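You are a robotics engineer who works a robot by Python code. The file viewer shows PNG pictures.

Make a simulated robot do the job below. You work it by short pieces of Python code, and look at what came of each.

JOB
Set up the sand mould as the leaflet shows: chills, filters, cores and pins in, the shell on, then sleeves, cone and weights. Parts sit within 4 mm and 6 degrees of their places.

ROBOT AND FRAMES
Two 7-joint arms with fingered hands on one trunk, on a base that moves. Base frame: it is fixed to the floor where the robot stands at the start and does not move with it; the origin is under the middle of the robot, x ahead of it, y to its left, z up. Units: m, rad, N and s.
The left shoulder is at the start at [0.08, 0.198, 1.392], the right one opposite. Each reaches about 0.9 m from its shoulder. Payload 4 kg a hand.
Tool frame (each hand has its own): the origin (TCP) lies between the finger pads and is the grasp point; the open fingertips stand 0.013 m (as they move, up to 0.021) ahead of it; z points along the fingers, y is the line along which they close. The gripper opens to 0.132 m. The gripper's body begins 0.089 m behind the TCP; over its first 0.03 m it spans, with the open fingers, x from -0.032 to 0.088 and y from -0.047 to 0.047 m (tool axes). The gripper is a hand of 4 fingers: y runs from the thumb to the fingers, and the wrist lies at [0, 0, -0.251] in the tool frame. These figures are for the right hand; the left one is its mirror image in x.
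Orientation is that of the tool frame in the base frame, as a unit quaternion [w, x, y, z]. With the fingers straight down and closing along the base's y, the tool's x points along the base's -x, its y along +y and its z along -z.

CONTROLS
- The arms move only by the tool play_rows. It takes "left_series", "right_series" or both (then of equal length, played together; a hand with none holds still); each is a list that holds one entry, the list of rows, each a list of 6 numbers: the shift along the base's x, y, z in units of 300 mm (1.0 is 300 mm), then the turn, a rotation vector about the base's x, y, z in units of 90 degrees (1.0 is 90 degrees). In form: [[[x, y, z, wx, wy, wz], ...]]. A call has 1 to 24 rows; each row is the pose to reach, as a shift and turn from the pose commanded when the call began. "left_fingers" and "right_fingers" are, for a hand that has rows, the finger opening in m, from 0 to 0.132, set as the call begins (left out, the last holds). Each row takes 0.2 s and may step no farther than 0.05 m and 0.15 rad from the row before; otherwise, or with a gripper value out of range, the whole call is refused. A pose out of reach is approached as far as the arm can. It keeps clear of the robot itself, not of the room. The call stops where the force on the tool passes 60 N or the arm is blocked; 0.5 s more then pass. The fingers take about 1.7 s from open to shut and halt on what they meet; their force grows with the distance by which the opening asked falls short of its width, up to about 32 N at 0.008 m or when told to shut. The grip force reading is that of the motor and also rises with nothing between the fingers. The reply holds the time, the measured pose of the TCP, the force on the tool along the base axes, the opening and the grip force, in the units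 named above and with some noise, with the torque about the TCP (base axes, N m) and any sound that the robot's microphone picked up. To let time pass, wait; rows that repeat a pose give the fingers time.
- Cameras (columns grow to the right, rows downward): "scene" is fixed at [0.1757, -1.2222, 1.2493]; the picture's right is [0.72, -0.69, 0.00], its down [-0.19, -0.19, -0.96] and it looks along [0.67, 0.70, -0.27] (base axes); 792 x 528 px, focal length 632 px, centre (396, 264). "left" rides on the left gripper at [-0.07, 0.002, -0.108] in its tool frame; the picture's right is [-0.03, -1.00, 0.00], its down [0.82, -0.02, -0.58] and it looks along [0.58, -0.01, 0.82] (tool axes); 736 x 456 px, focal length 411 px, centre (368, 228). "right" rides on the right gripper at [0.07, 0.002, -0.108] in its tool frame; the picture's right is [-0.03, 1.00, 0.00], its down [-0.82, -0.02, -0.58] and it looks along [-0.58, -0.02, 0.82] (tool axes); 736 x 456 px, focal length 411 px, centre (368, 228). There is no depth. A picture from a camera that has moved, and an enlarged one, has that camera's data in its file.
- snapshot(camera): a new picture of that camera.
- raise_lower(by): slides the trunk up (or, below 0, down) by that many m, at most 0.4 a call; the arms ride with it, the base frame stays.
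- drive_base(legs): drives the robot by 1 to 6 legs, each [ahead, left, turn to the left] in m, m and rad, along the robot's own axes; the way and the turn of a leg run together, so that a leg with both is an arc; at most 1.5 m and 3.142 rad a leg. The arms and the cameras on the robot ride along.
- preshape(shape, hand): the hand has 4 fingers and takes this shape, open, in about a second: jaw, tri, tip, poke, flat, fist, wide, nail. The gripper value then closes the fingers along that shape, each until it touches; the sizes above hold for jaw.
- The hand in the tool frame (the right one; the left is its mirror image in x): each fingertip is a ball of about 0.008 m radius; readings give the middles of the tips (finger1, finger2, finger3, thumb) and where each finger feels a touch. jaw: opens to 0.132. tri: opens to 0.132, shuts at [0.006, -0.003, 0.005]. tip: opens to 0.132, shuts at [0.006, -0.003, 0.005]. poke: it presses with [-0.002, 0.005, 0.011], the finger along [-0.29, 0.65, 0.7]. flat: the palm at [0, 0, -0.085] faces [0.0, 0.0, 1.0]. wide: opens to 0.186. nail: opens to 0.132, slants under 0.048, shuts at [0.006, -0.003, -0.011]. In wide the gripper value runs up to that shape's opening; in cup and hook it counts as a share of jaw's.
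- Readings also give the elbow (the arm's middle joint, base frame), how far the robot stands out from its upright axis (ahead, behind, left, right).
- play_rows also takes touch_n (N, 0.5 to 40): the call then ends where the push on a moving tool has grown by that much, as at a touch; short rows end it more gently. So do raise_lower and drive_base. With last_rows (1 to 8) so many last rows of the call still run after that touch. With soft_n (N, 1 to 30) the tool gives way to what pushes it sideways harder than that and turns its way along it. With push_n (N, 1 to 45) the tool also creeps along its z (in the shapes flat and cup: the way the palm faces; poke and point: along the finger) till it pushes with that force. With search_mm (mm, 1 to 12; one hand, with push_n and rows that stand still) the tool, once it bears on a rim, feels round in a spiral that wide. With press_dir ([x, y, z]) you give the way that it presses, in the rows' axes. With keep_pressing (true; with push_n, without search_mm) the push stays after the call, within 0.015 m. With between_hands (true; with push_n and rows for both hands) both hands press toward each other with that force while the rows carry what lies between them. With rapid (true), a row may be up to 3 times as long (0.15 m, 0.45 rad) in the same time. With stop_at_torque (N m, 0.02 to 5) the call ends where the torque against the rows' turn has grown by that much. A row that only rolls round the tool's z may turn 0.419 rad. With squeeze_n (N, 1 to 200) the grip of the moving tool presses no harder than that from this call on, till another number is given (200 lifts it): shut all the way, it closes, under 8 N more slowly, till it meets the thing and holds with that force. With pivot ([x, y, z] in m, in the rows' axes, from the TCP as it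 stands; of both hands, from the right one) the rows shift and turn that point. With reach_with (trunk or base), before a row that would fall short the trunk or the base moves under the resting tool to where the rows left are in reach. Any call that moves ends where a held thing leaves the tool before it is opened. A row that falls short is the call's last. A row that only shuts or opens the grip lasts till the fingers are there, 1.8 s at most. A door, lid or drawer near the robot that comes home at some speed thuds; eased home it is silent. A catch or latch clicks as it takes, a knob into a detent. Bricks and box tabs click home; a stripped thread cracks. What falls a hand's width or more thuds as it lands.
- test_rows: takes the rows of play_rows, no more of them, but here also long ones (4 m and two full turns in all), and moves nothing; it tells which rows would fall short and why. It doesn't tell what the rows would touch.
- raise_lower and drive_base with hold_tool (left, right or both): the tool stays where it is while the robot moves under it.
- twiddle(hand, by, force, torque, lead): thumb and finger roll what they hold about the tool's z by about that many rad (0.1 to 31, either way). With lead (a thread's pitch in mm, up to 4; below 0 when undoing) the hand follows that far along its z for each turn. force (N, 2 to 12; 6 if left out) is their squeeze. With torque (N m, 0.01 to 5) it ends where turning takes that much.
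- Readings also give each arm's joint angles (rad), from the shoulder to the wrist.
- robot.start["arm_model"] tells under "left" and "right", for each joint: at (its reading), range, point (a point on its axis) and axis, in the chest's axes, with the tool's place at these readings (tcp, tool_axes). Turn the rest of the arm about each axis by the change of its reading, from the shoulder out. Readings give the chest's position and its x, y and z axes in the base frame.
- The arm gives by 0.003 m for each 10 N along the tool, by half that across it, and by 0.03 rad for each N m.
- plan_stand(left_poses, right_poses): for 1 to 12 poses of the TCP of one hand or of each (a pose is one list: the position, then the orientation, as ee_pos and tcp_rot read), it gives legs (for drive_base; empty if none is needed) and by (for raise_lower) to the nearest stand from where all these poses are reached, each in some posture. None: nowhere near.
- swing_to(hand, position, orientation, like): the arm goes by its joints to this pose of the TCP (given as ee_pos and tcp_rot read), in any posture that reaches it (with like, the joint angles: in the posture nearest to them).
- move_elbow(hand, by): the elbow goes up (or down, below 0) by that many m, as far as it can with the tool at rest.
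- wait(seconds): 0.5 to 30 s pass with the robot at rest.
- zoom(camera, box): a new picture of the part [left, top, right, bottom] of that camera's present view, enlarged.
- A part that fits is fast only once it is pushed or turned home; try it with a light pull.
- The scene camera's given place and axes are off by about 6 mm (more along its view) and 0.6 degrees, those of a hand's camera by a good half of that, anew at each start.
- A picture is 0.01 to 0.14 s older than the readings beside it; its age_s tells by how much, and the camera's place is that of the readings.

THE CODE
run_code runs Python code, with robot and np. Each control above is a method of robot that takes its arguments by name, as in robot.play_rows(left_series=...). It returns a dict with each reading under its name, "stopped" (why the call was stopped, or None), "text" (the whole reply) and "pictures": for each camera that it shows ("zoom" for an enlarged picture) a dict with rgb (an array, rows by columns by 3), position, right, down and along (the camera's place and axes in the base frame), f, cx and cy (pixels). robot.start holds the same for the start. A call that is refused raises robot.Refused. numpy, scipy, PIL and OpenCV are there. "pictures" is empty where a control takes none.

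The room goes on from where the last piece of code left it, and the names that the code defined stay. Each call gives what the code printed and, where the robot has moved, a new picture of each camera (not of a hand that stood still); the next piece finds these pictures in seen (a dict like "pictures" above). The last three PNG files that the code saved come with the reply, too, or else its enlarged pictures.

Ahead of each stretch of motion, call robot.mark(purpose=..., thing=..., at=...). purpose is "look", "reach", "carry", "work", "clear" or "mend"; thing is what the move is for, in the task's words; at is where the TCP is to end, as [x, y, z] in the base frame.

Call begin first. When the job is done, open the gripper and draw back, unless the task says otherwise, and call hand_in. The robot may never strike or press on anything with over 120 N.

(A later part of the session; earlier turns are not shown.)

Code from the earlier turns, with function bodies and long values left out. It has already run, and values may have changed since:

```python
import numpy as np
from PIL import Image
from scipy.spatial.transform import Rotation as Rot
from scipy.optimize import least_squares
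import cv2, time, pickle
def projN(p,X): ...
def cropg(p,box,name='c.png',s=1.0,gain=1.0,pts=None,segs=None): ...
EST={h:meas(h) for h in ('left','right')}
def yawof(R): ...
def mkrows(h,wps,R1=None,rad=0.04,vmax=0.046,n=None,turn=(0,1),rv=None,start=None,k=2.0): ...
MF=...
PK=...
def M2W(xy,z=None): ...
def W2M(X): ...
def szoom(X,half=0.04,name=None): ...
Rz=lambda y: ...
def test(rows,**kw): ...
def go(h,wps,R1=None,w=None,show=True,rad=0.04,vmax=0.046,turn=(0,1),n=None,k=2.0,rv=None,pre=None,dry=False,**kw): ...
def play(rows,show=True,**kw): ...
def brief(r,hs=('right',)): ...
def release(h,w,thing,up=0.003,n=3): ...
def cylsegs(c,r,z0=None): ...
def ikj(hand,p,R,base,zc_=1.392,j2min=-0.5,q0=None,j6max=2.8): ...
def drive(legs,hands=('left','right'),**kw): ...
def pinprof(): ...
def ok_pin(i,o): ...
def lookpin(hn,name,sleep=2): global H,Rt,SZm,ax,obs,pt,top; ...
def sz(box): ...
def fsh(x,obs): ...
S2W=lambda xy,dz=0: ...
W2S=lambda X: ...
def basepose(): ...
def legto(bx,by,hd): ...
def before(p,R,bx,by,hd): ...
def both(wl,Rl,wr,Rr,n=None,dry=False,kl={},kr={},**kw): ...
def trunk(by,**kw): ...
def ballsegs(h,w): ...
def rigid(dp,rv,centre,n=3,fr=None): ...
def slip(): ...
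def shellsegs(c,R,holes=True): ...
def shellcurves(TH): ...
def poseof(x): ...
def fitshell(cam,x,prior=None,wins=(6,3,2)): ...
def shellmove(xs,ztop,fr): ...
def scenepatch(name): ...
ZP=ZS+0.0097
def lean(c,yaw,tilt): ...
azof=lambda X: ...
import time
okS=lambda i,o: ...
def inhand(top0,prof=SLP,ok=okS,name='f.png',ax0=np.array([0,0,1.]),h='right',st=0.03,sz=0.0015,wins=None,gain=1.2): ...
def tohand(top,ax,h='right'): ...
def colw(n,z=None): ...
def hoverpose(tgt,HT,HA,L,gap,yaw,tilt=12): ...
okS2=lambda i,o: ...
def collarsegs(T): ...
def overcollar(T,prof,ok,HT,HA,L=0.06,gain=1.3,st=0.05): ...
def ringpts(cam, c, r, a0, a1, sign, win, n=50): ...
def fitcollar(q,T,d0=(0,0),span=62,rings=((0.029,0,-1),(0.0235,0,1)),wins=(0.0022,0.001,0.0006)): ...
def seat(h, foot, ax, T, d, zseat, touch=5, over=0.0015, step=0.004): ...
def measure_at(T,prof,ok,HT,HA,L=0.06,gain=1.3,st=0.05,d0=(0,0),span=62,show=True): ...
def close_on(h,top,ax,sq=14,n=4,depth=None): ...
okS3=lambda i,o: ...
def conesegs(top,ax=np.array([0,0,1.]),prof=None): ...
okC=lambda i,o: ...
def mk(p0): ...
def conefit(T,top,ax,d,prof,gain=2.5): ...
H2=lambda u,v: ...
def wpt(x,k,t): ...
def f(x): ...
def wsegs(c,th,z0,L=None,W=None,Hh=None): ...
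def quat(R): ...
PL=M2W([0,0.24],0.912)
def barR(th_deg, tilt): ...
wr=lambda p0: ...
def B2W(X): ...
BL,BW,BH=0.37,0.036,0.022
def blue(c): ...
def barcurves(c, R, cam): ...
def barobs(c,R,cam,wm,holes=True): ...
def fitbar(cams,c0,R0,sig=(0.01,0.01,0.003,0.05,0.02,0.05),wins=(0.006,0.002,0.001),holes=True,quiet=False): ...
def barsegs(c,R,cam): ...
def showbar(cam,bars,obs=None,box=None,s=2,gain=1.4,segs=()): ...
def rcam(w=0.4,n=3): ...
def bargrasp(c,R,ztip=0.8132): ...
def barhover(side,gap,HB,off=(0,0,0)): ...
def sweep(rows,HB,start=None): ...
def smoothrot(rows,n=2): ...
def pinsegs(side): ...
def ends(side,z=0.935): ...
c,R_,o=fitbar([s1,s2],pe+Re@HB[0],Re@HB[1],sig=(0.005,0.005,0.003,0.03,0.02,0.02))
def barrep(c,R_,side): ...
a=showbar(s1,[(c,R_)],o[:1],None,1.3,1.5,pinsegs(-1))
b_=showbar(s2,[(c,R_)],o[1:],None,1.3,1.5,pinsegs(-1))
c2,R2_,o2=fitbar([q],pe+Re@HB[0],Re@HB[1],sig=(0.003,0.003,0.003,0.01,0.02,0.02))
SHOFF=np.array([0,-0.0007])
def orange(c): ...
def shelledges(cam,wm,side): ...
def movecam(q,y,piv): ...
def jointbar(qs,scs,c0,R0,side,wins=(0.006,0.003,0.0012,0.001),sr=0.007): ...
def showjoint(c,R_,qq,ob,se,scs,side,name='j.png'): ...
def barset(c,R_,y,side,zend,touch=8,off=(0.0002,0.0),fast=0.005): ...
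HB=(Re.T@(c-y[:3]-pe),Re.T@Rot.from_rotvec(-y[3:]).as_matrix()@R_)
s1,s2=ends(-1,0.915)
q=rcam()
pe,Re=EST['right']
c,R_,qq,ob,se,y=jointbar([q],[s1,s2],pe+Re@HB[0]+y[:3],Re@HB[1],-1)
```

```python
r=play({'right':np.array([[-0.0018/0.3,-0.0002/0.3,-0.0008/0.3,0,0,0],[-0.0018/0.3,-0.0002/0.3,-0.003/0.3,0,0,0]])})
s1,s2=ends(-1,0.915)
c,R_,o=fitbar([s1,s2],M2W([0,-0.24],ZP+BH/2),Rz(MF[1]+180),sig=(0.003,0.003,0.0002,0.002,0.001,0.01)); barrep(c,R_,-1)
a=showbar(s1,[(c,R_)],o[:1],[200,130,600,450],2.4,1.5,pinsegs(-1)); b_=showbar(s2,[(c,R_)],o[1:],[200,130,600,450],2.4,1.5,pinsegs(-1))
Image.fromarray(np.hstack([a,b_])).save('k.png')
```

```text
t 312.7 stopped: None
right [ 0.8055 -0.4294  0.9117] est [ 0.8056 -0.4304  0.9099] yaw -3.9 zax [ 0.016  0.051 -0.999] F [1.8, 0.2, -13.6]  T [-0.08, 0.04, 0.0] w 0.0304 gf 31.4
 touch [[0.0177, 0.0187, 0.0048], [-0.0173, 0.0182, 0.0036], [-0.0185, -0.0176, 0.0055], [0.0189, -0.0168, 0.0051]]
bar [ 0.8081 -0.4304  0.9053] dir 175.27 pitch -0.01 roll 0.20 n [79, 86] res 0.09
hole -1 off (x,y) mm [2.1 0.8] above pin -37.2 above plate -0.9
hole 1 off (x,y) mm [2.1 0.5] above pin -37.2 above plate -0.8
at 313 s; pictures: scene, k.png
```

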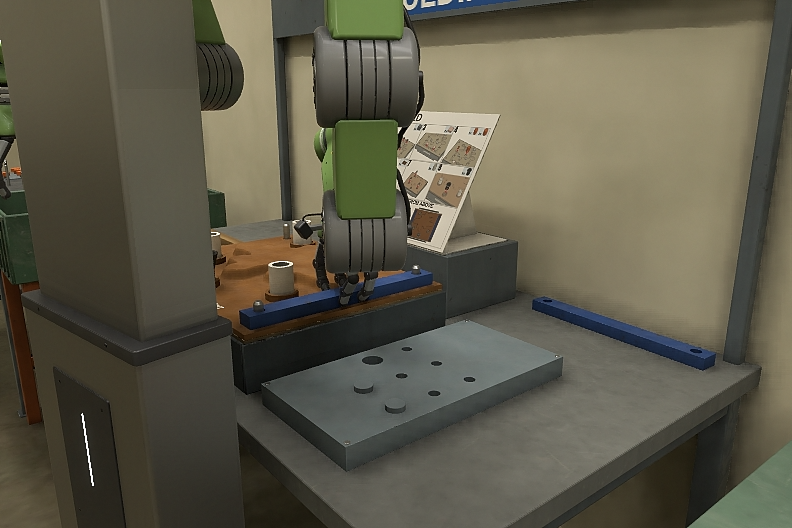

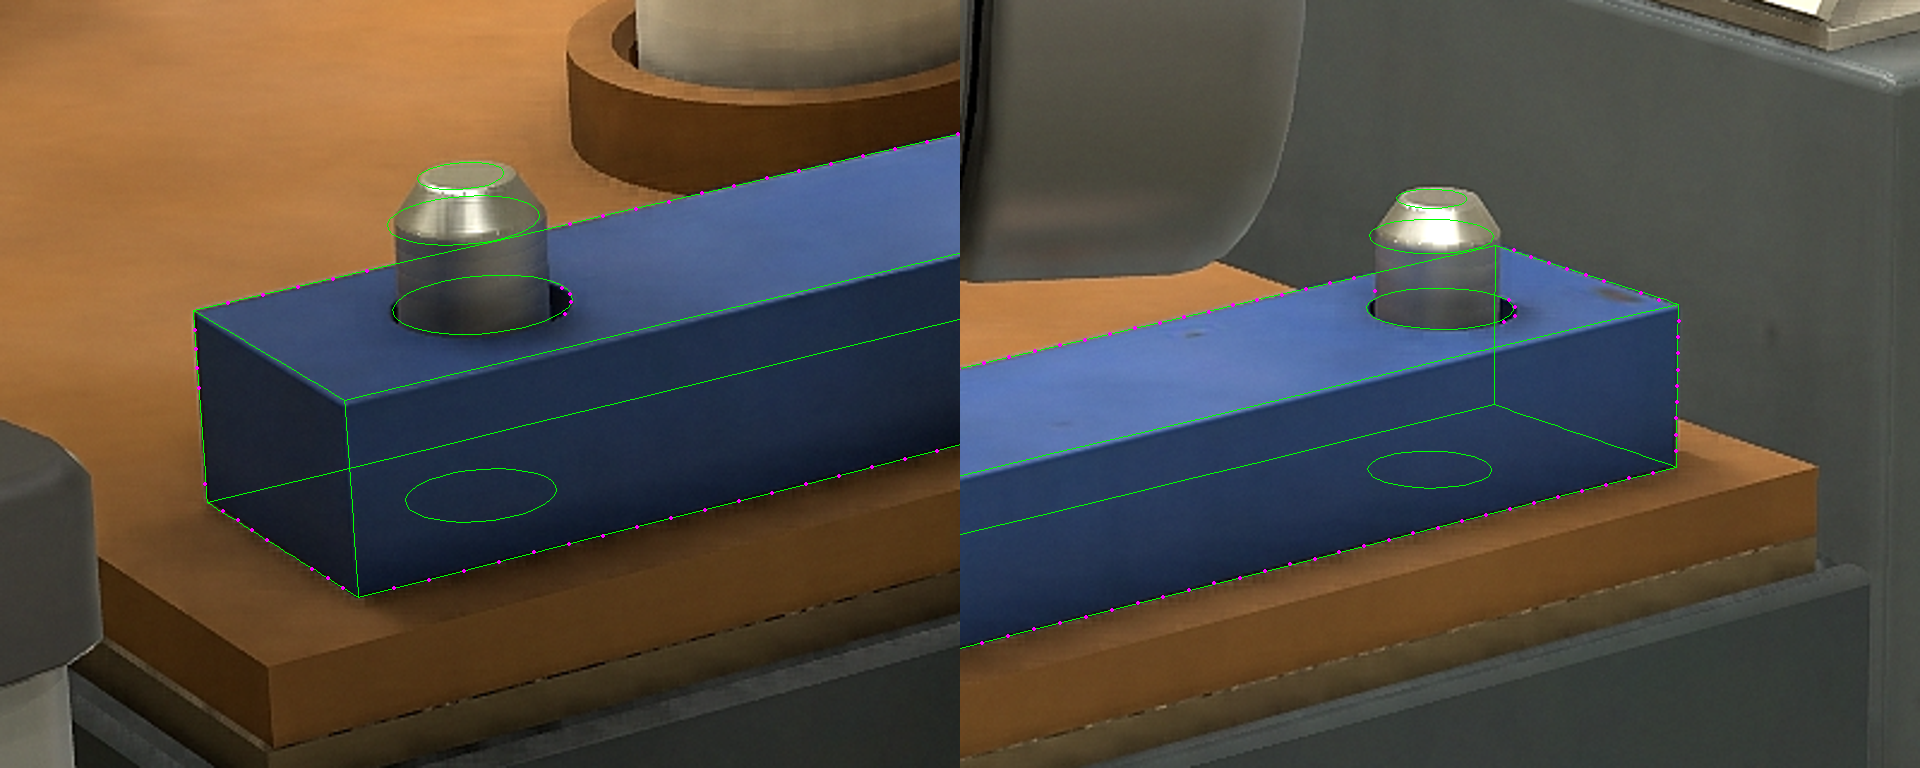

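```python
RF=barR(82.7,4.5); gF=bargrasp([1.2253,-0.711],RF,0.8137); hv=gF+[-0.006,0,0.15+0.035]
def mk(p0): return [p0+[0,0,0.065],np.array([0.93,-0.575,0.99]),np.array([1.1,-0.68,1.0]),hv]
rows=mkrows('right',mk(EST['right'][0]),RF,rad=0.06,turn=(0.1,0.92)); ok=test({'right':rows}); print(ok,len(rows))
b,hd=basepose()
for P,zc in ((hv,1.42),(gF,1.27)):
    q_,e=ikj('right',P,RF,(b[0],b[1],np.radians(hd)),zc,j2min=-1.1,q0=[0,0.5,0.6,0.6,2.2,2.3,2.2]); print(q_.round(2),round(e,4))
if ok:
    r=release('right',0.047,'first weight',up=0.001,n=3); brief(r)
    robot.mark(purpose='reach',thing='second weight',at=gF.tolist())
    r=go('right',mk(EST['right'][0]),RF,rad=0.06,turn=(0.1,0.92))
    print(r['right_joint angles'],r['chest position'])
```

```text
True 16
[0.14 0.65 0.39 0.71 2.44 2.07 2.54] 0.0003
[0.14 0.72 0.26 0.67 2.52 1.91 2.62] 0.0
t 314.7 stopped: None
right [ 0.8057 -0.4308  0.9102] est [ 0.8056 -0.4305  0.9107] yaw -3.8 zax [ 0.018  0.055 -0.998] F [0.6, -0.4, -0.2]  T [0.02, 0.0, 0.0] w 0.0474 gf 0.1
t 318.4 stopped: None
right [ 1.218  -0.7108  1.0038] est [ 1.2186 -0.7109  1.0037] yaw -97.4 zax [ 0.073 -0.01  -0.997] F [-0.1, -0.9, -0.2]  T [-0.02, -0.01, -0.03] w 0.0474 gf 0.1
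[0.138, 0.824, -0.058, 1.066, 2.363, 2.189, 2.466] [0.5311, -0.5025, 1.4213]
at 318 s; pictures: scene, right
```

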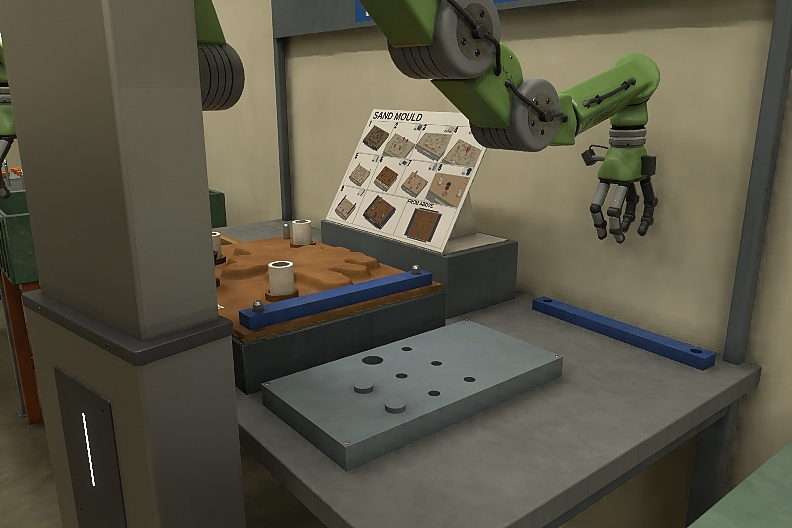

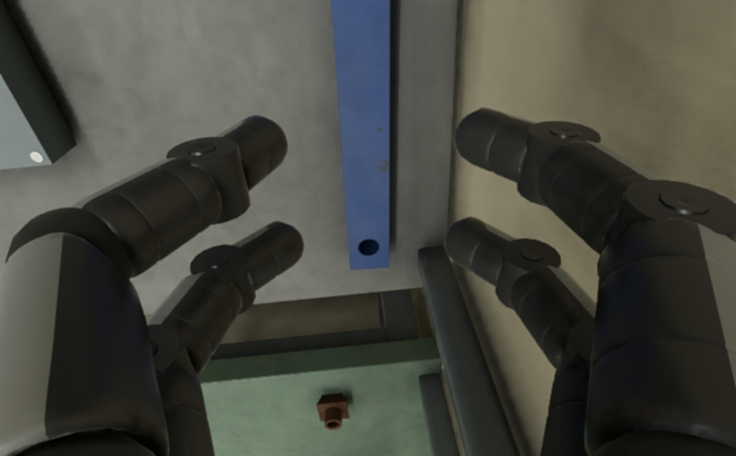

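```python
r=trunk(-0.15)
time.sleep(1.5)
q=rcam()
c,R_,o=fitbar([q],np.array([1.2253,-0.711,0.812]),Rz(82.7),sig=(0.01,0.01,0.003,0.002,0.01,0.03))
pe,Re=EST['right']; print('in tool',Re.T@(c-pe),r['right_fingertips'])
Image.fromarray(showbar(q,[(c,R_)],o,[150,0,736,456],2.2)).save('k.png')
```

```text
t 320.8 stopped: None
left [0.4747 0.0873 0.9211] est [0.4747 0.0873 0.9211] yaw 105.5 zax [-0.     0.003 -1.   ] F [-0.3, -0.5, -0.6]  T [0.02, -0.01, -0.01] w 0.0783 gf 0.1
right [ 1.2191 -0.7108  0.8532] est [ 1.2191 -0.7108  0.8532] yaw -97.3 zax [ 0.079 -0.011 -0.997] F [-0.2, 0.0, 0.3]  T [0.01, 0.0, -0.04] w 0.0474 gf 0.0
[0.5306, -0.5016, 1.2705]
bar [ 1.2249 -0.7099  0.8114] dir 82.68 pitch 0.52 roll 0.01 n [141] res 0.18
in tool [0.0017 0.0023 0.0421] [[0.0183, 0.0328, 0.0052], [-0.0182, 0.0314, 0.0046], [-0.0185, -0.0323, 0.0049], [0.018, -0.0318, 0.005]]
at 321 s; pictures: scene, right, left, k.png
```

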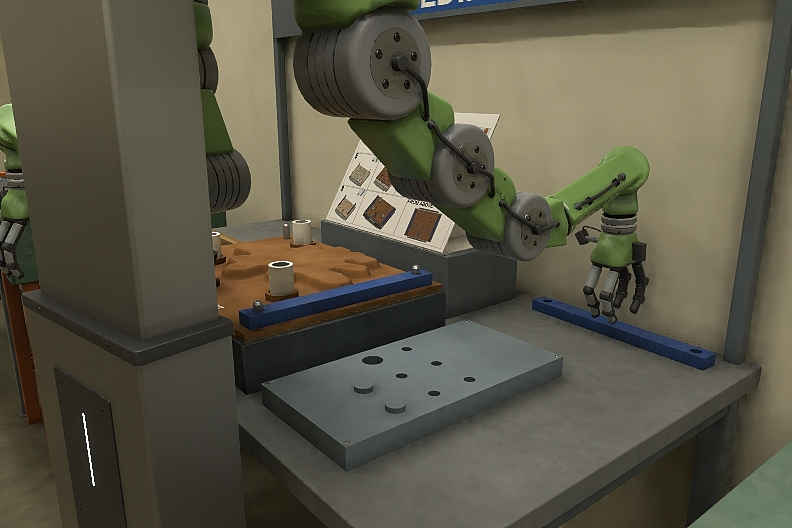

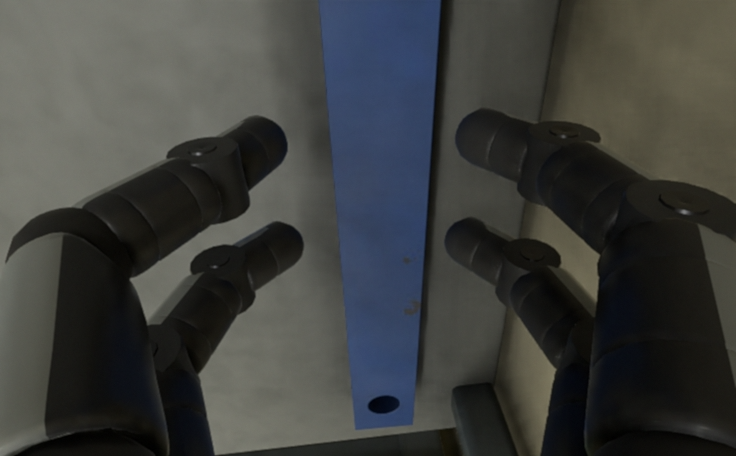

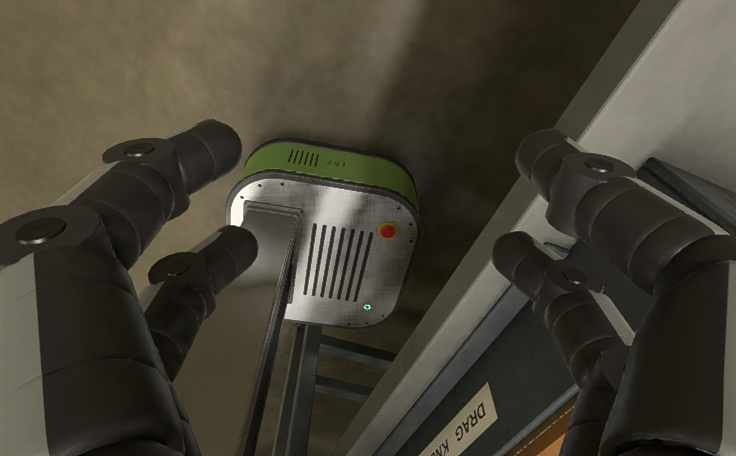

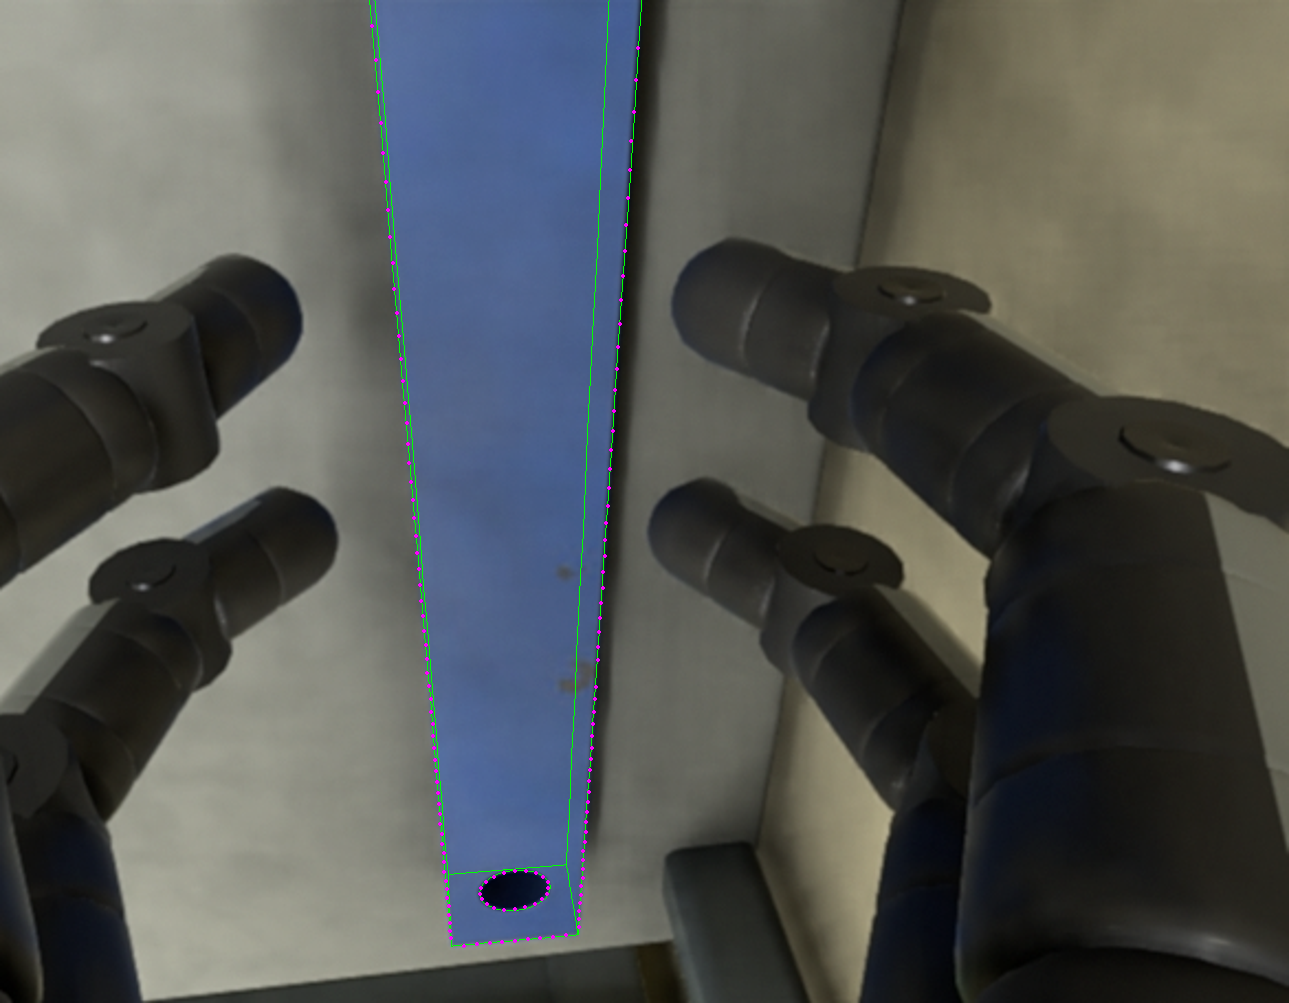

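```python
tg=np.array([c[0]-0.0005,c[1]-0.0005,c[2]+0.0022])-Re@np.array([0,0,0.005]); dlt=tg-pe; print(dlt)
rows=np.array([np.r_[dlt[0]*min(1,f_/0.3)/0.3,dlt[1]*min(1,f_/0.3)/0.3,dlt[2]*f_/0.3,0,0,0] for f_ in (0.15,0.3,0.55,0.78,0.93,1.0)])
assert test({'right':rows})
r=play({'right':rows},touch_n=6)
q=rcam()
c,R_,o=fitbar([q],c,R_,sig=(0.01,0.01,0.003,0.002,0.01,0.03))
pe,Re=EST['right']; it=Re.T@(c-pe); print('in tool',it)
if not r['stopped'] and abs(it[1])<0.002 and 0.004<it[2]<0.008:
    r=play({'right':np.zeros((4,6))},right_fingers=0.0,squeeze_n=200); print(r['right_fingertips'])
```

```text
[ 0.005   0.0005 -0.0346]
t 322.6 stopped: None
right [ 1.2235 -0.7091  0.8194] est [ 1.2239 -0.7099  0.8188] yaw -97.5 zax [ 0.078 -0.014 -0.997] F [0.0, -0.3, 0.1]  T [0.0, 0.0, 0.0] w 0.0474 gf 0.0
bar [ 1.226  -0.71    0.8111] dir 82.65 pitch 0.06 roll 0.01 n [94] res 0.08
in tool [0.0003 0.0014 0.0079]
t 325.1 stopped: None
right [ 1.2233 -0.7094  0.8186] est [ 1.2237 -0.7098  0.8188] yaw -97.5 zax [ 0.079 -0.011 -0.997] F [3.9, 0.5, -2.5] [1.14, 0.09, -0.23] T [0.01, 0.0, 0.0] w 0.0309 gf 31.4
 touch [[0.0178, 0.0193, 0.0044], [-0.0181, 0.0197, 0.0043], [-0.0183, -0.0171, 0.0049], [0.0183, -0.0171, 0.0051]]
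[[0.0175, 0.0238, 0.0051], [-0.0181, 0.0234, 0.0046], [-0.0175, -0.0214, 0.0034], [0.0176, -0.0217, 0.0036]]
at 325 s; pictures: scene, right
```

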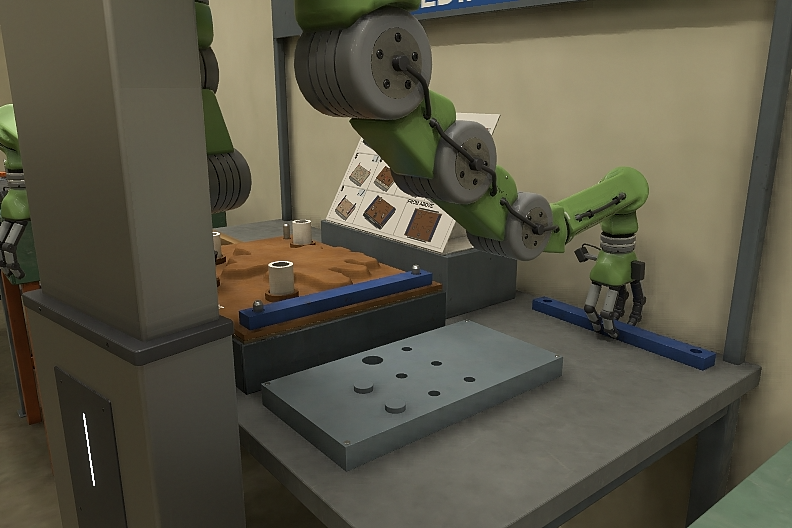

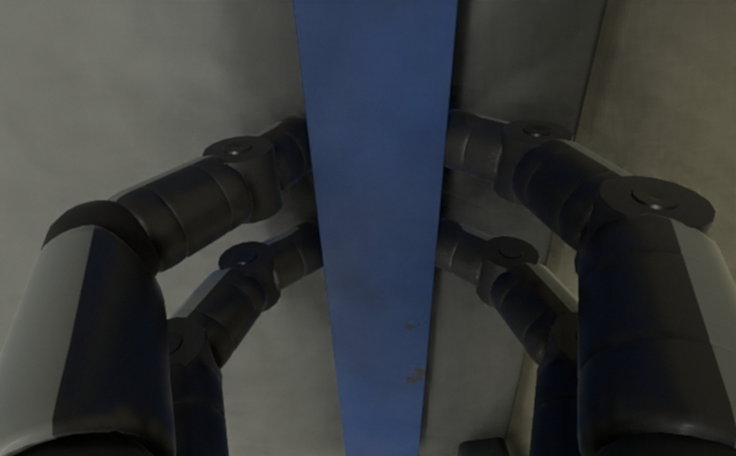

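```python
robot.mark(purpose='carry',thing='second weight',at=[float(v) for v in PL])
r=play({'right':np.array([[-0.15*z/0.3,0,z/0.3,0,0,0] for z in (0.003,0.008,0.015,0.022)])})
print(r['right_fingertips'],r['chest position'])
q=rcam(); s=sz([515,275,735,390])
pe,Re=EST['right']
c,R_,o=fitbar([q,s],pe+Re@np.array([0,0.001,0.0075]),Rz(82.65),sig=(0.01,0.01,0.005,0.05,0.05,0.03))
print('in tool',Re.T@(c-pe),np.degrees(Rot.from_matrix(Re.T@R_@Rot.from_euler('x',180,degrees=True).as_matrix()).as_rotvec()))
a=showbar(q,[(c,R_)],o[:1],[150,0,600,456],1.6); b_=showbar(s,[(c,R_)],o[1:],None,1.4,1.6)
H=min(a.shape[0],b_.shape[0]); Image.fromarray(np.hstack([a[:H],b_[:H]])).save('k.png')
```

```text
t 326.5 stopped: None
right [ 1.219  -0.7099  0.8409] est [ 1.22   -0.7098  0.8408] yaw -97.5 zax [ 0.076 -0.011 -0.997] F [0.8, -1.3, -21.1]  T [-0.05, 0.0, 0.02] w 0.0308 gf 32.3
 touch [[0.0182, 0.019, 0.0043], [-0.018, 0.0187, 0.004], [-0.018, -0.0174, 0.0042], [0.018, -0.017, 0.0051]]
[[0.0176, 0.0227, 0.0044], [-0.018, 0.0232, 0.0042], [-0.0175, -0.0223, 0.0048], [0.018, -0.0218, 0.0039]] [0.5349, -0.502, 1.2708]
bar [ 1.2212 -0.7099  0.8331] dir 82.51 pitch -0.25 roll 0.76 n [87, 231] res 0.19
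in tool [0.0001 0.0006 0.0078] [ 5.233  -0.2017  0.0321]
at 327 s; pictures: scene, right, k.png
```

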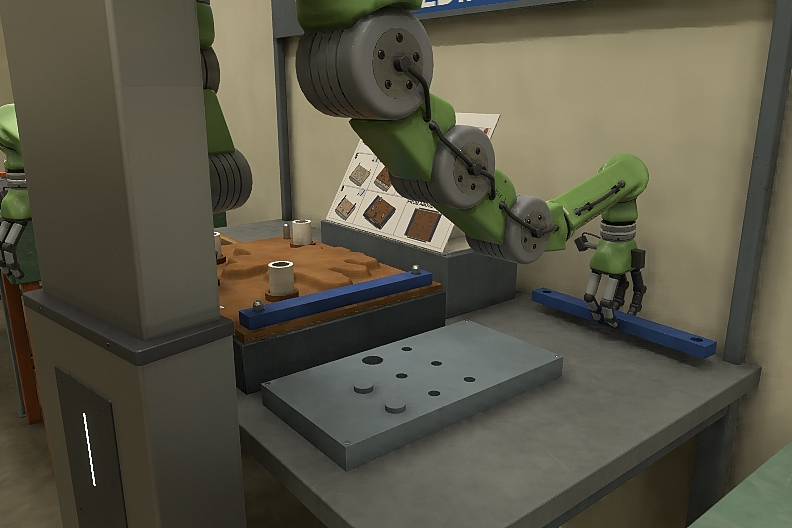

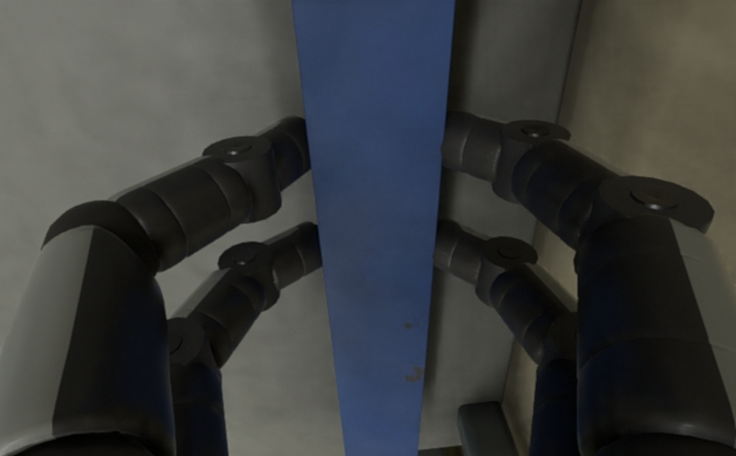

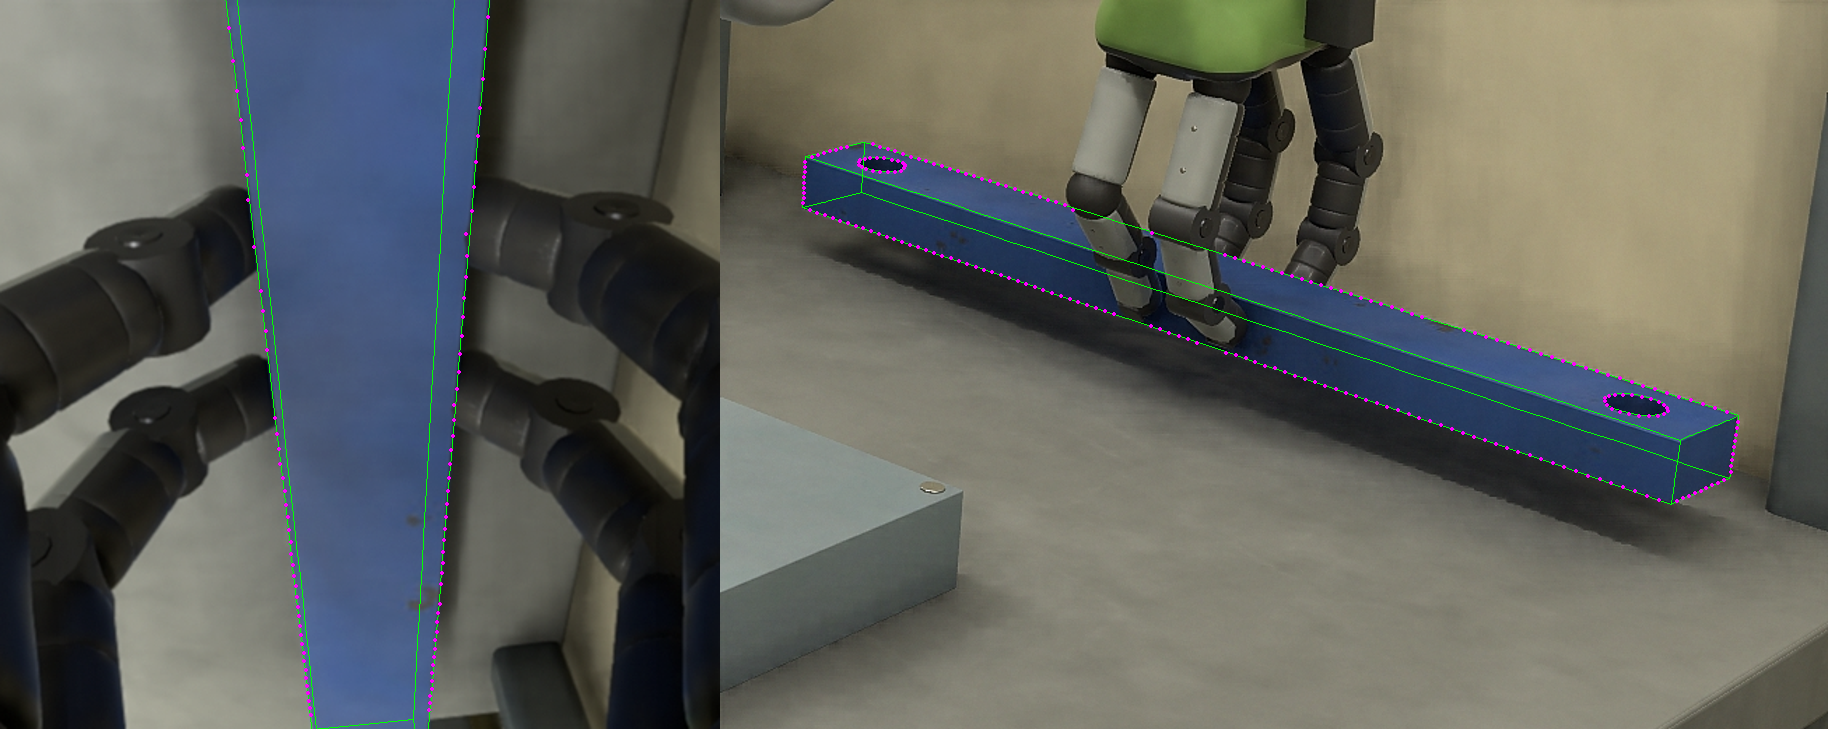

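```python
HB=(np.array([0.0001,0.0006,0.0078]),Re.T@Rz(82.55)@Rot.from_euler('xy',[0.5,0.1],degrees=True).as_matrix())
r=trunk(0.15)
S2=(0.53,0.015,0.0)
hp,hR=barhover(1,0.012,HB); print(hp,yawof(hR))
tp,tR=before(hp*[1,1,0]+[-0.012,-0.012,1.003],hR,*S2); print(tp,yawof(tR))
p0=EST['right'][0]
wps=[np.array([1.03,-0.69,1.0]),np.array([0.88,-0.57,1.003]),tp]
rows=smoothrot(mkrows('right',wps,tR,rad=0.12,vmax=0.032,turn=(0.14,0.97),k=3.0),1); print(len(rows),sweep(rows,HB),test({'right':rows}))
print(np.linalg.norm(np.diff(np.vstack([np.zeros(3),rows[:,3:]*np.pi/2]),axis=0),axis=1).round(3),r['right_fingertips'])
```

```text
t 328.9 stopped: None
left [0.4774 0.0872 1.07  ] est [0.4774 0.0872 1.07  ] yaw 105.5 zax [-0.     0.003 -1.   ] F [-1.1, -0.2, -0.1]  T [0.02, -0.01, 0.0] w 0.0783 gf 0.1
right [ 1.2211 -0.7102  0.9893] est [ 1.2211 -0.7102  0.9893] yaw -97.5 zax [ 0.076 -0.011 -0.997] F [-0.2, 0.1, -19.6]  T [-0.01, 0.03, 0.0] w 0.0308 gf 32.0
 touch [[0.0177, 0.0189, 0.0037], [-0.0177, 0.0197, 0.0043], [-0.018, -0.0162, 0.0047], [0.0178, -0.0168, 0.005]]
[0.5343, -0.502, 1.4205]
[0.8452 0.0462 0.9622] -4.682400686572636
[ 0.8338 -0.4512  1.003 ] 1.3218068052560268
19 {'CR': 0.081, 'pin1-1': 0.053, 'pin-1-1': 0.054, 'mould': 0.086, 'dome': 0.084, 'leaflet': 0.022, 'wall': 0.042, 'post': 0.029} True
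[0.    0.    0.016 0.064 0.111 0.127 0.127 0.127 0.127 0.127 0.127 0.127 0.127 0.127 0.127 0.122 0.094 0.043 0.008] [[0.0176, 0.0227, 0.0044], [-0.018, 0.0232, 0.0042], [-0.0175, -0.0223, 0.0048], [0.018, -0.0218, 0.0039]]
at 329 s; pictures: scene, right, left
```

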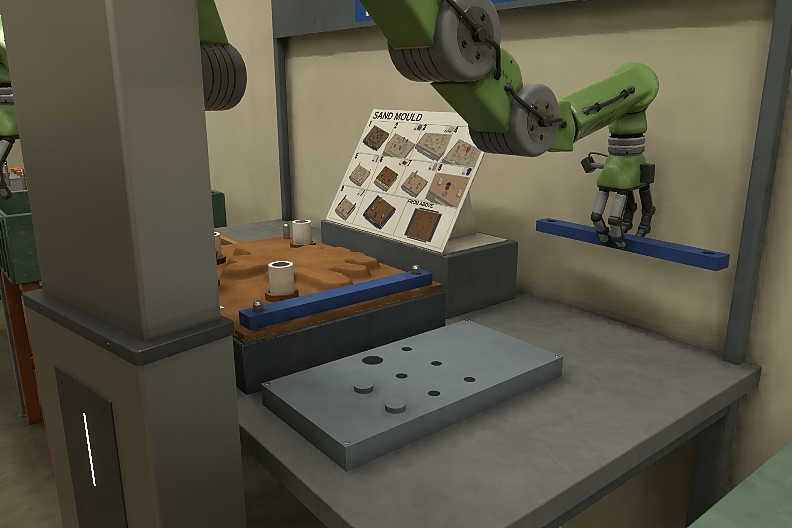

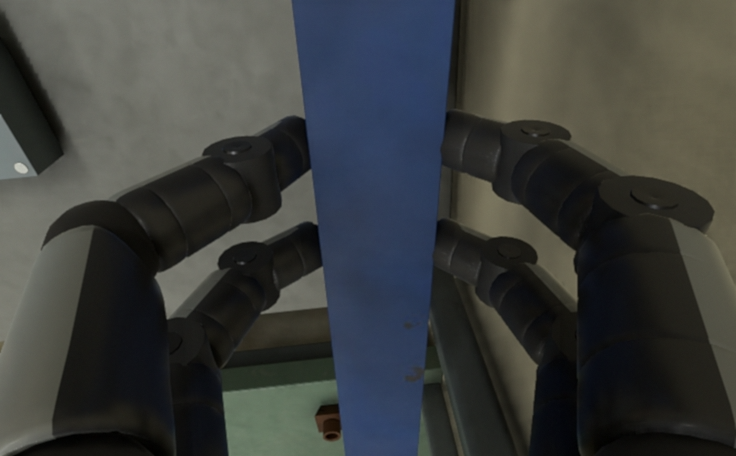

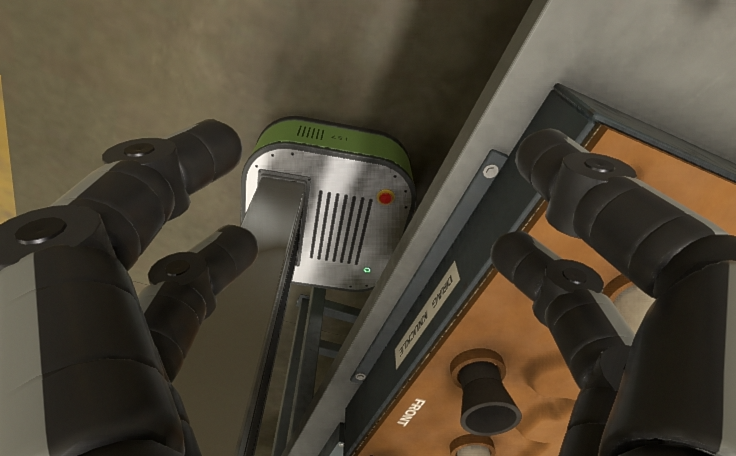

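```python
r=play({'right':rows})
print(r['right_fingertips'],r['right_joint angles'],r['right_elbow'],r['stands out'],legto(*S2))
```

```text
t 333.3 stopped: None
right [ 0.831  -0.4517  1.0071] est [ 0.831  -0.4517  1.0071] yaw 1.4 zax [-0.003  0.088 -0.996] F [-0.4, -0.8, -20.1]  T [-0.05, -0.01, 0.03] w 0.0308 gf 32.0
 touch [[0.0181, 0.0186, 0.0049], [-0.0182, 0.0186, 0.005], [-0.0176, -0.0164, 0.0047], [0.018, -0.0171, 0.0049]]
[[0.0176, 0.0227, 0.0044], [-0.018, 0.0232, 0.0042], [-0.0175, -0.0223, 0.0048], [0.018, -0.0218, 0.0039]] [-0.712, -0.464, 0.812, 1.777, 1.925, 2.852, 1.11] [0.6413, -0.6791, 1.1279] [0.363, 0.275, 0.687, 0.327] [0.02764752810500893, 0.5142930538809527, -0.10469373582197443]
at 333 s; pictures: scene, right
```

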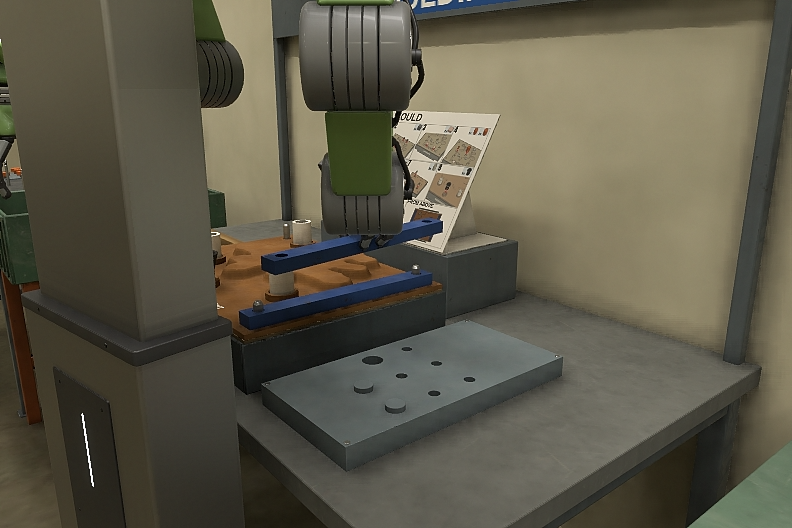

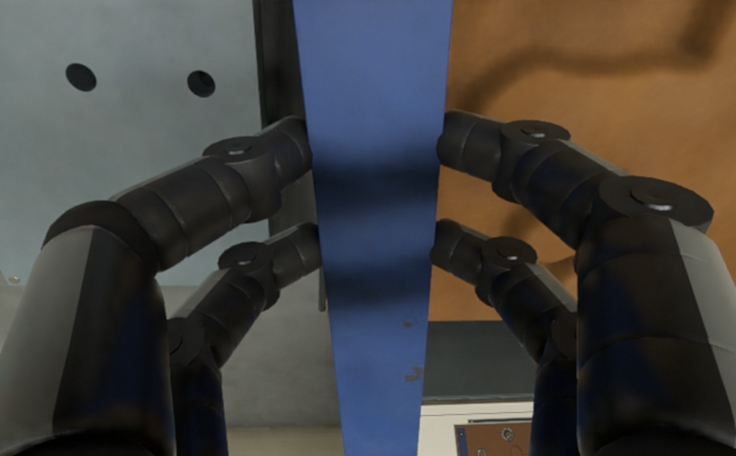

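```python
def inhandbar(HB,scs=()):
    q=rcam(0.0); pe,Re=EST['right']
    c,R_,o=fitbar([q],pe+Re@HB[0],Re@HB[1],sig=(0.002,0.004,0.006,0.004,0.03,0.03),wins=(0.004,0.0015,0.001))
    t=Re.T@(c-pe); print('in tool',t,np.degrees(Rot.from_matrix(Re.T@R_@Rot.from_euler('x',180,degrees=True).as_matrix()).as_rotvec()).round(2)); return c,R_,q,o
c,R_,q,o=inhandbar(HB)
s=szoom(EST['right'][0]-[0,0,0.008],0.04)
a=showbar(q,[(c,R_)],o,[200,0,550,456],2.0); b_=np.array(cropg(s,[0,0,792,528],None,1.73,2.0))
H=min(a.shape[0],b_.shape[0]); Image.fromarray(np.hstack([a[:H],b_[:H]])).save('j.png')
```

```text
bar [ 0.8309 -0.4504  0.9978] dir -178.69 pitch -0.55 roll -0.07 n [92] res 0.29
in tool [0.0001 0.0005 0.0094] [ 4.97 -0.6   0.04]
at 333 s; pictures: none, as the robot has not moved
```

View /workdir/runs/start0/j.png

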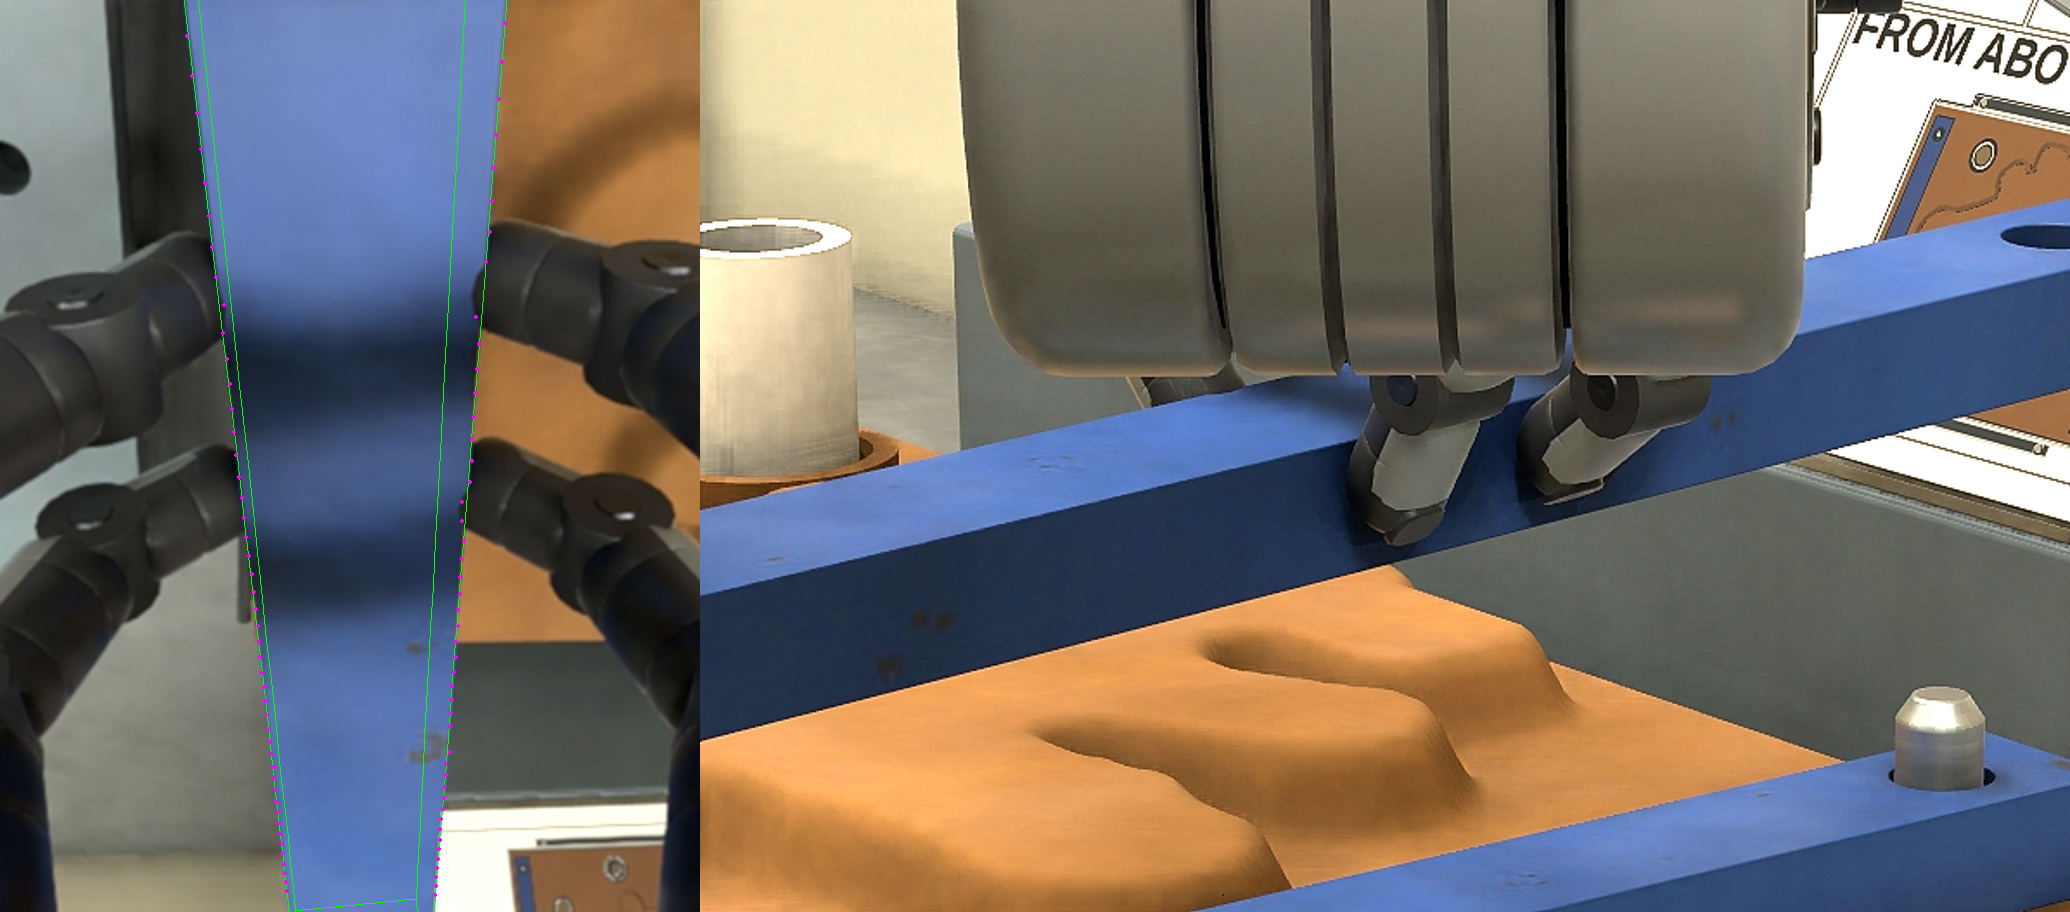

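```python
def edges_px(n=6):
    A=np.mean([robot.snapshot(camera='right')['pictures']['right']['rgb'].astype(np.float32) for i in range(n)],0); g=A[...,2]-A[...,0]; out=[]
    for v0,v1 in ((5,55),(55,105),(325,365),(385,450)):
        E=[]
        for v in range(v0,v1):
            d=np.diff(g[v]); uL=int(293+v*0.112); uR=int(452-v*0.075); e=[]
            for u,sg in ((uL,1),(uR,-1)):
                k=u-5+np.argmax(sg*d[u-5:u+6]); w=np.clip(sg*d[k-2:k+3],0,None); e.append((w*np.arange(k-2,k+3)).sum()/w.sum())
            E.append(e)
        out.append(np.mean(E,0))
    return np.array(out)
e0=edges_px(); e0b=edges_px(); r=robot.wait(seconds=0.5); print(r['t']); e1=edges_px()
print(e0,np.diff(e0).ravel(),np.diff(e0b).ravel(),np.diff(e1).ravel())
print('drop mm',(np.diff(e0).ravel()/np.diff(e1).ravel()-1)*106,'noise',(np.diff(e0).ravel()/np.diff(e0b).ravel()-1)*106)
```

```text
333.8
[[294.297  450.076 ]
 [300.0464 446.2417]
 [331.0684 425.4286]
 [339.3172 419.1398]] [155.779  146.1953  94.3602  79.8226] [155.7831 146.2167  94.3645  79.7954] [155.967  146.2518  94.1871  79.5438]
drop mm [-0.1278 -0.0409  0.1948  0.3715] noise [-0.0028 -0.0155 -0.0048  0.0362]
at 334 s; pictures: scene
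```

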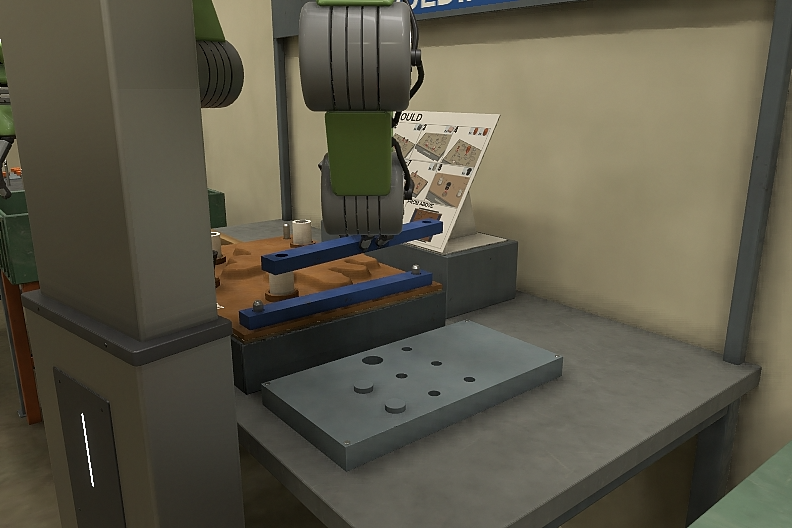

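```python
r=drive([legto(*S2)],hands=('right',))
print(r['right_fingertips'],r['right_touch'])
HB=(np.array([0.0001,0.0005,0.0094]),HB[1])
c,R_,q,o=inhandbar(HB)
```

```text
t 337.4 stopped: None
right [0.8367 0.0298 1.0068] est [0.8367 0.0298 1.0068] yaw -5.1 zax [ 0.006  0.09  -0.996] F [0.6, -0.5, -20.2]  T [-0.02, 0.01, -0.01] w 0.0308 gf 31.3
 touch [[0.0174, 0.0191, 0.0048], [-0.0173, 0.0189, 0.0042], [-0.0185, -0.0175, 0.0055], [0.0182, -0.0164, 0.0057]]
[0.5273, 0.0145, -0.005] [0.5302, 0.0139, 1.4238]
[[0.0176, 0.0227, 0.0044], [-0.018, 0.0232, 0.0042], [-0.0175, -0.0223, 0.0048], [0.018, -0.0218, 0.0039]] [[0.0174, 0.0191, 0.0048], [-0.0173, 0.0189, 0.0042], [-0.0185, -0.0175, 0.0055], [0.0182, -0.0164, 0.0057]]
bar [0.8367 0.0312 0.9972] dir 174.84 pitch -0.68 roll -0.19 n [89] res 0.34
in tool [0.0001 0.0005 0.0097] [ 4.97 -0.8   0.07]
at 337 s; pictures: scene, right, left
```

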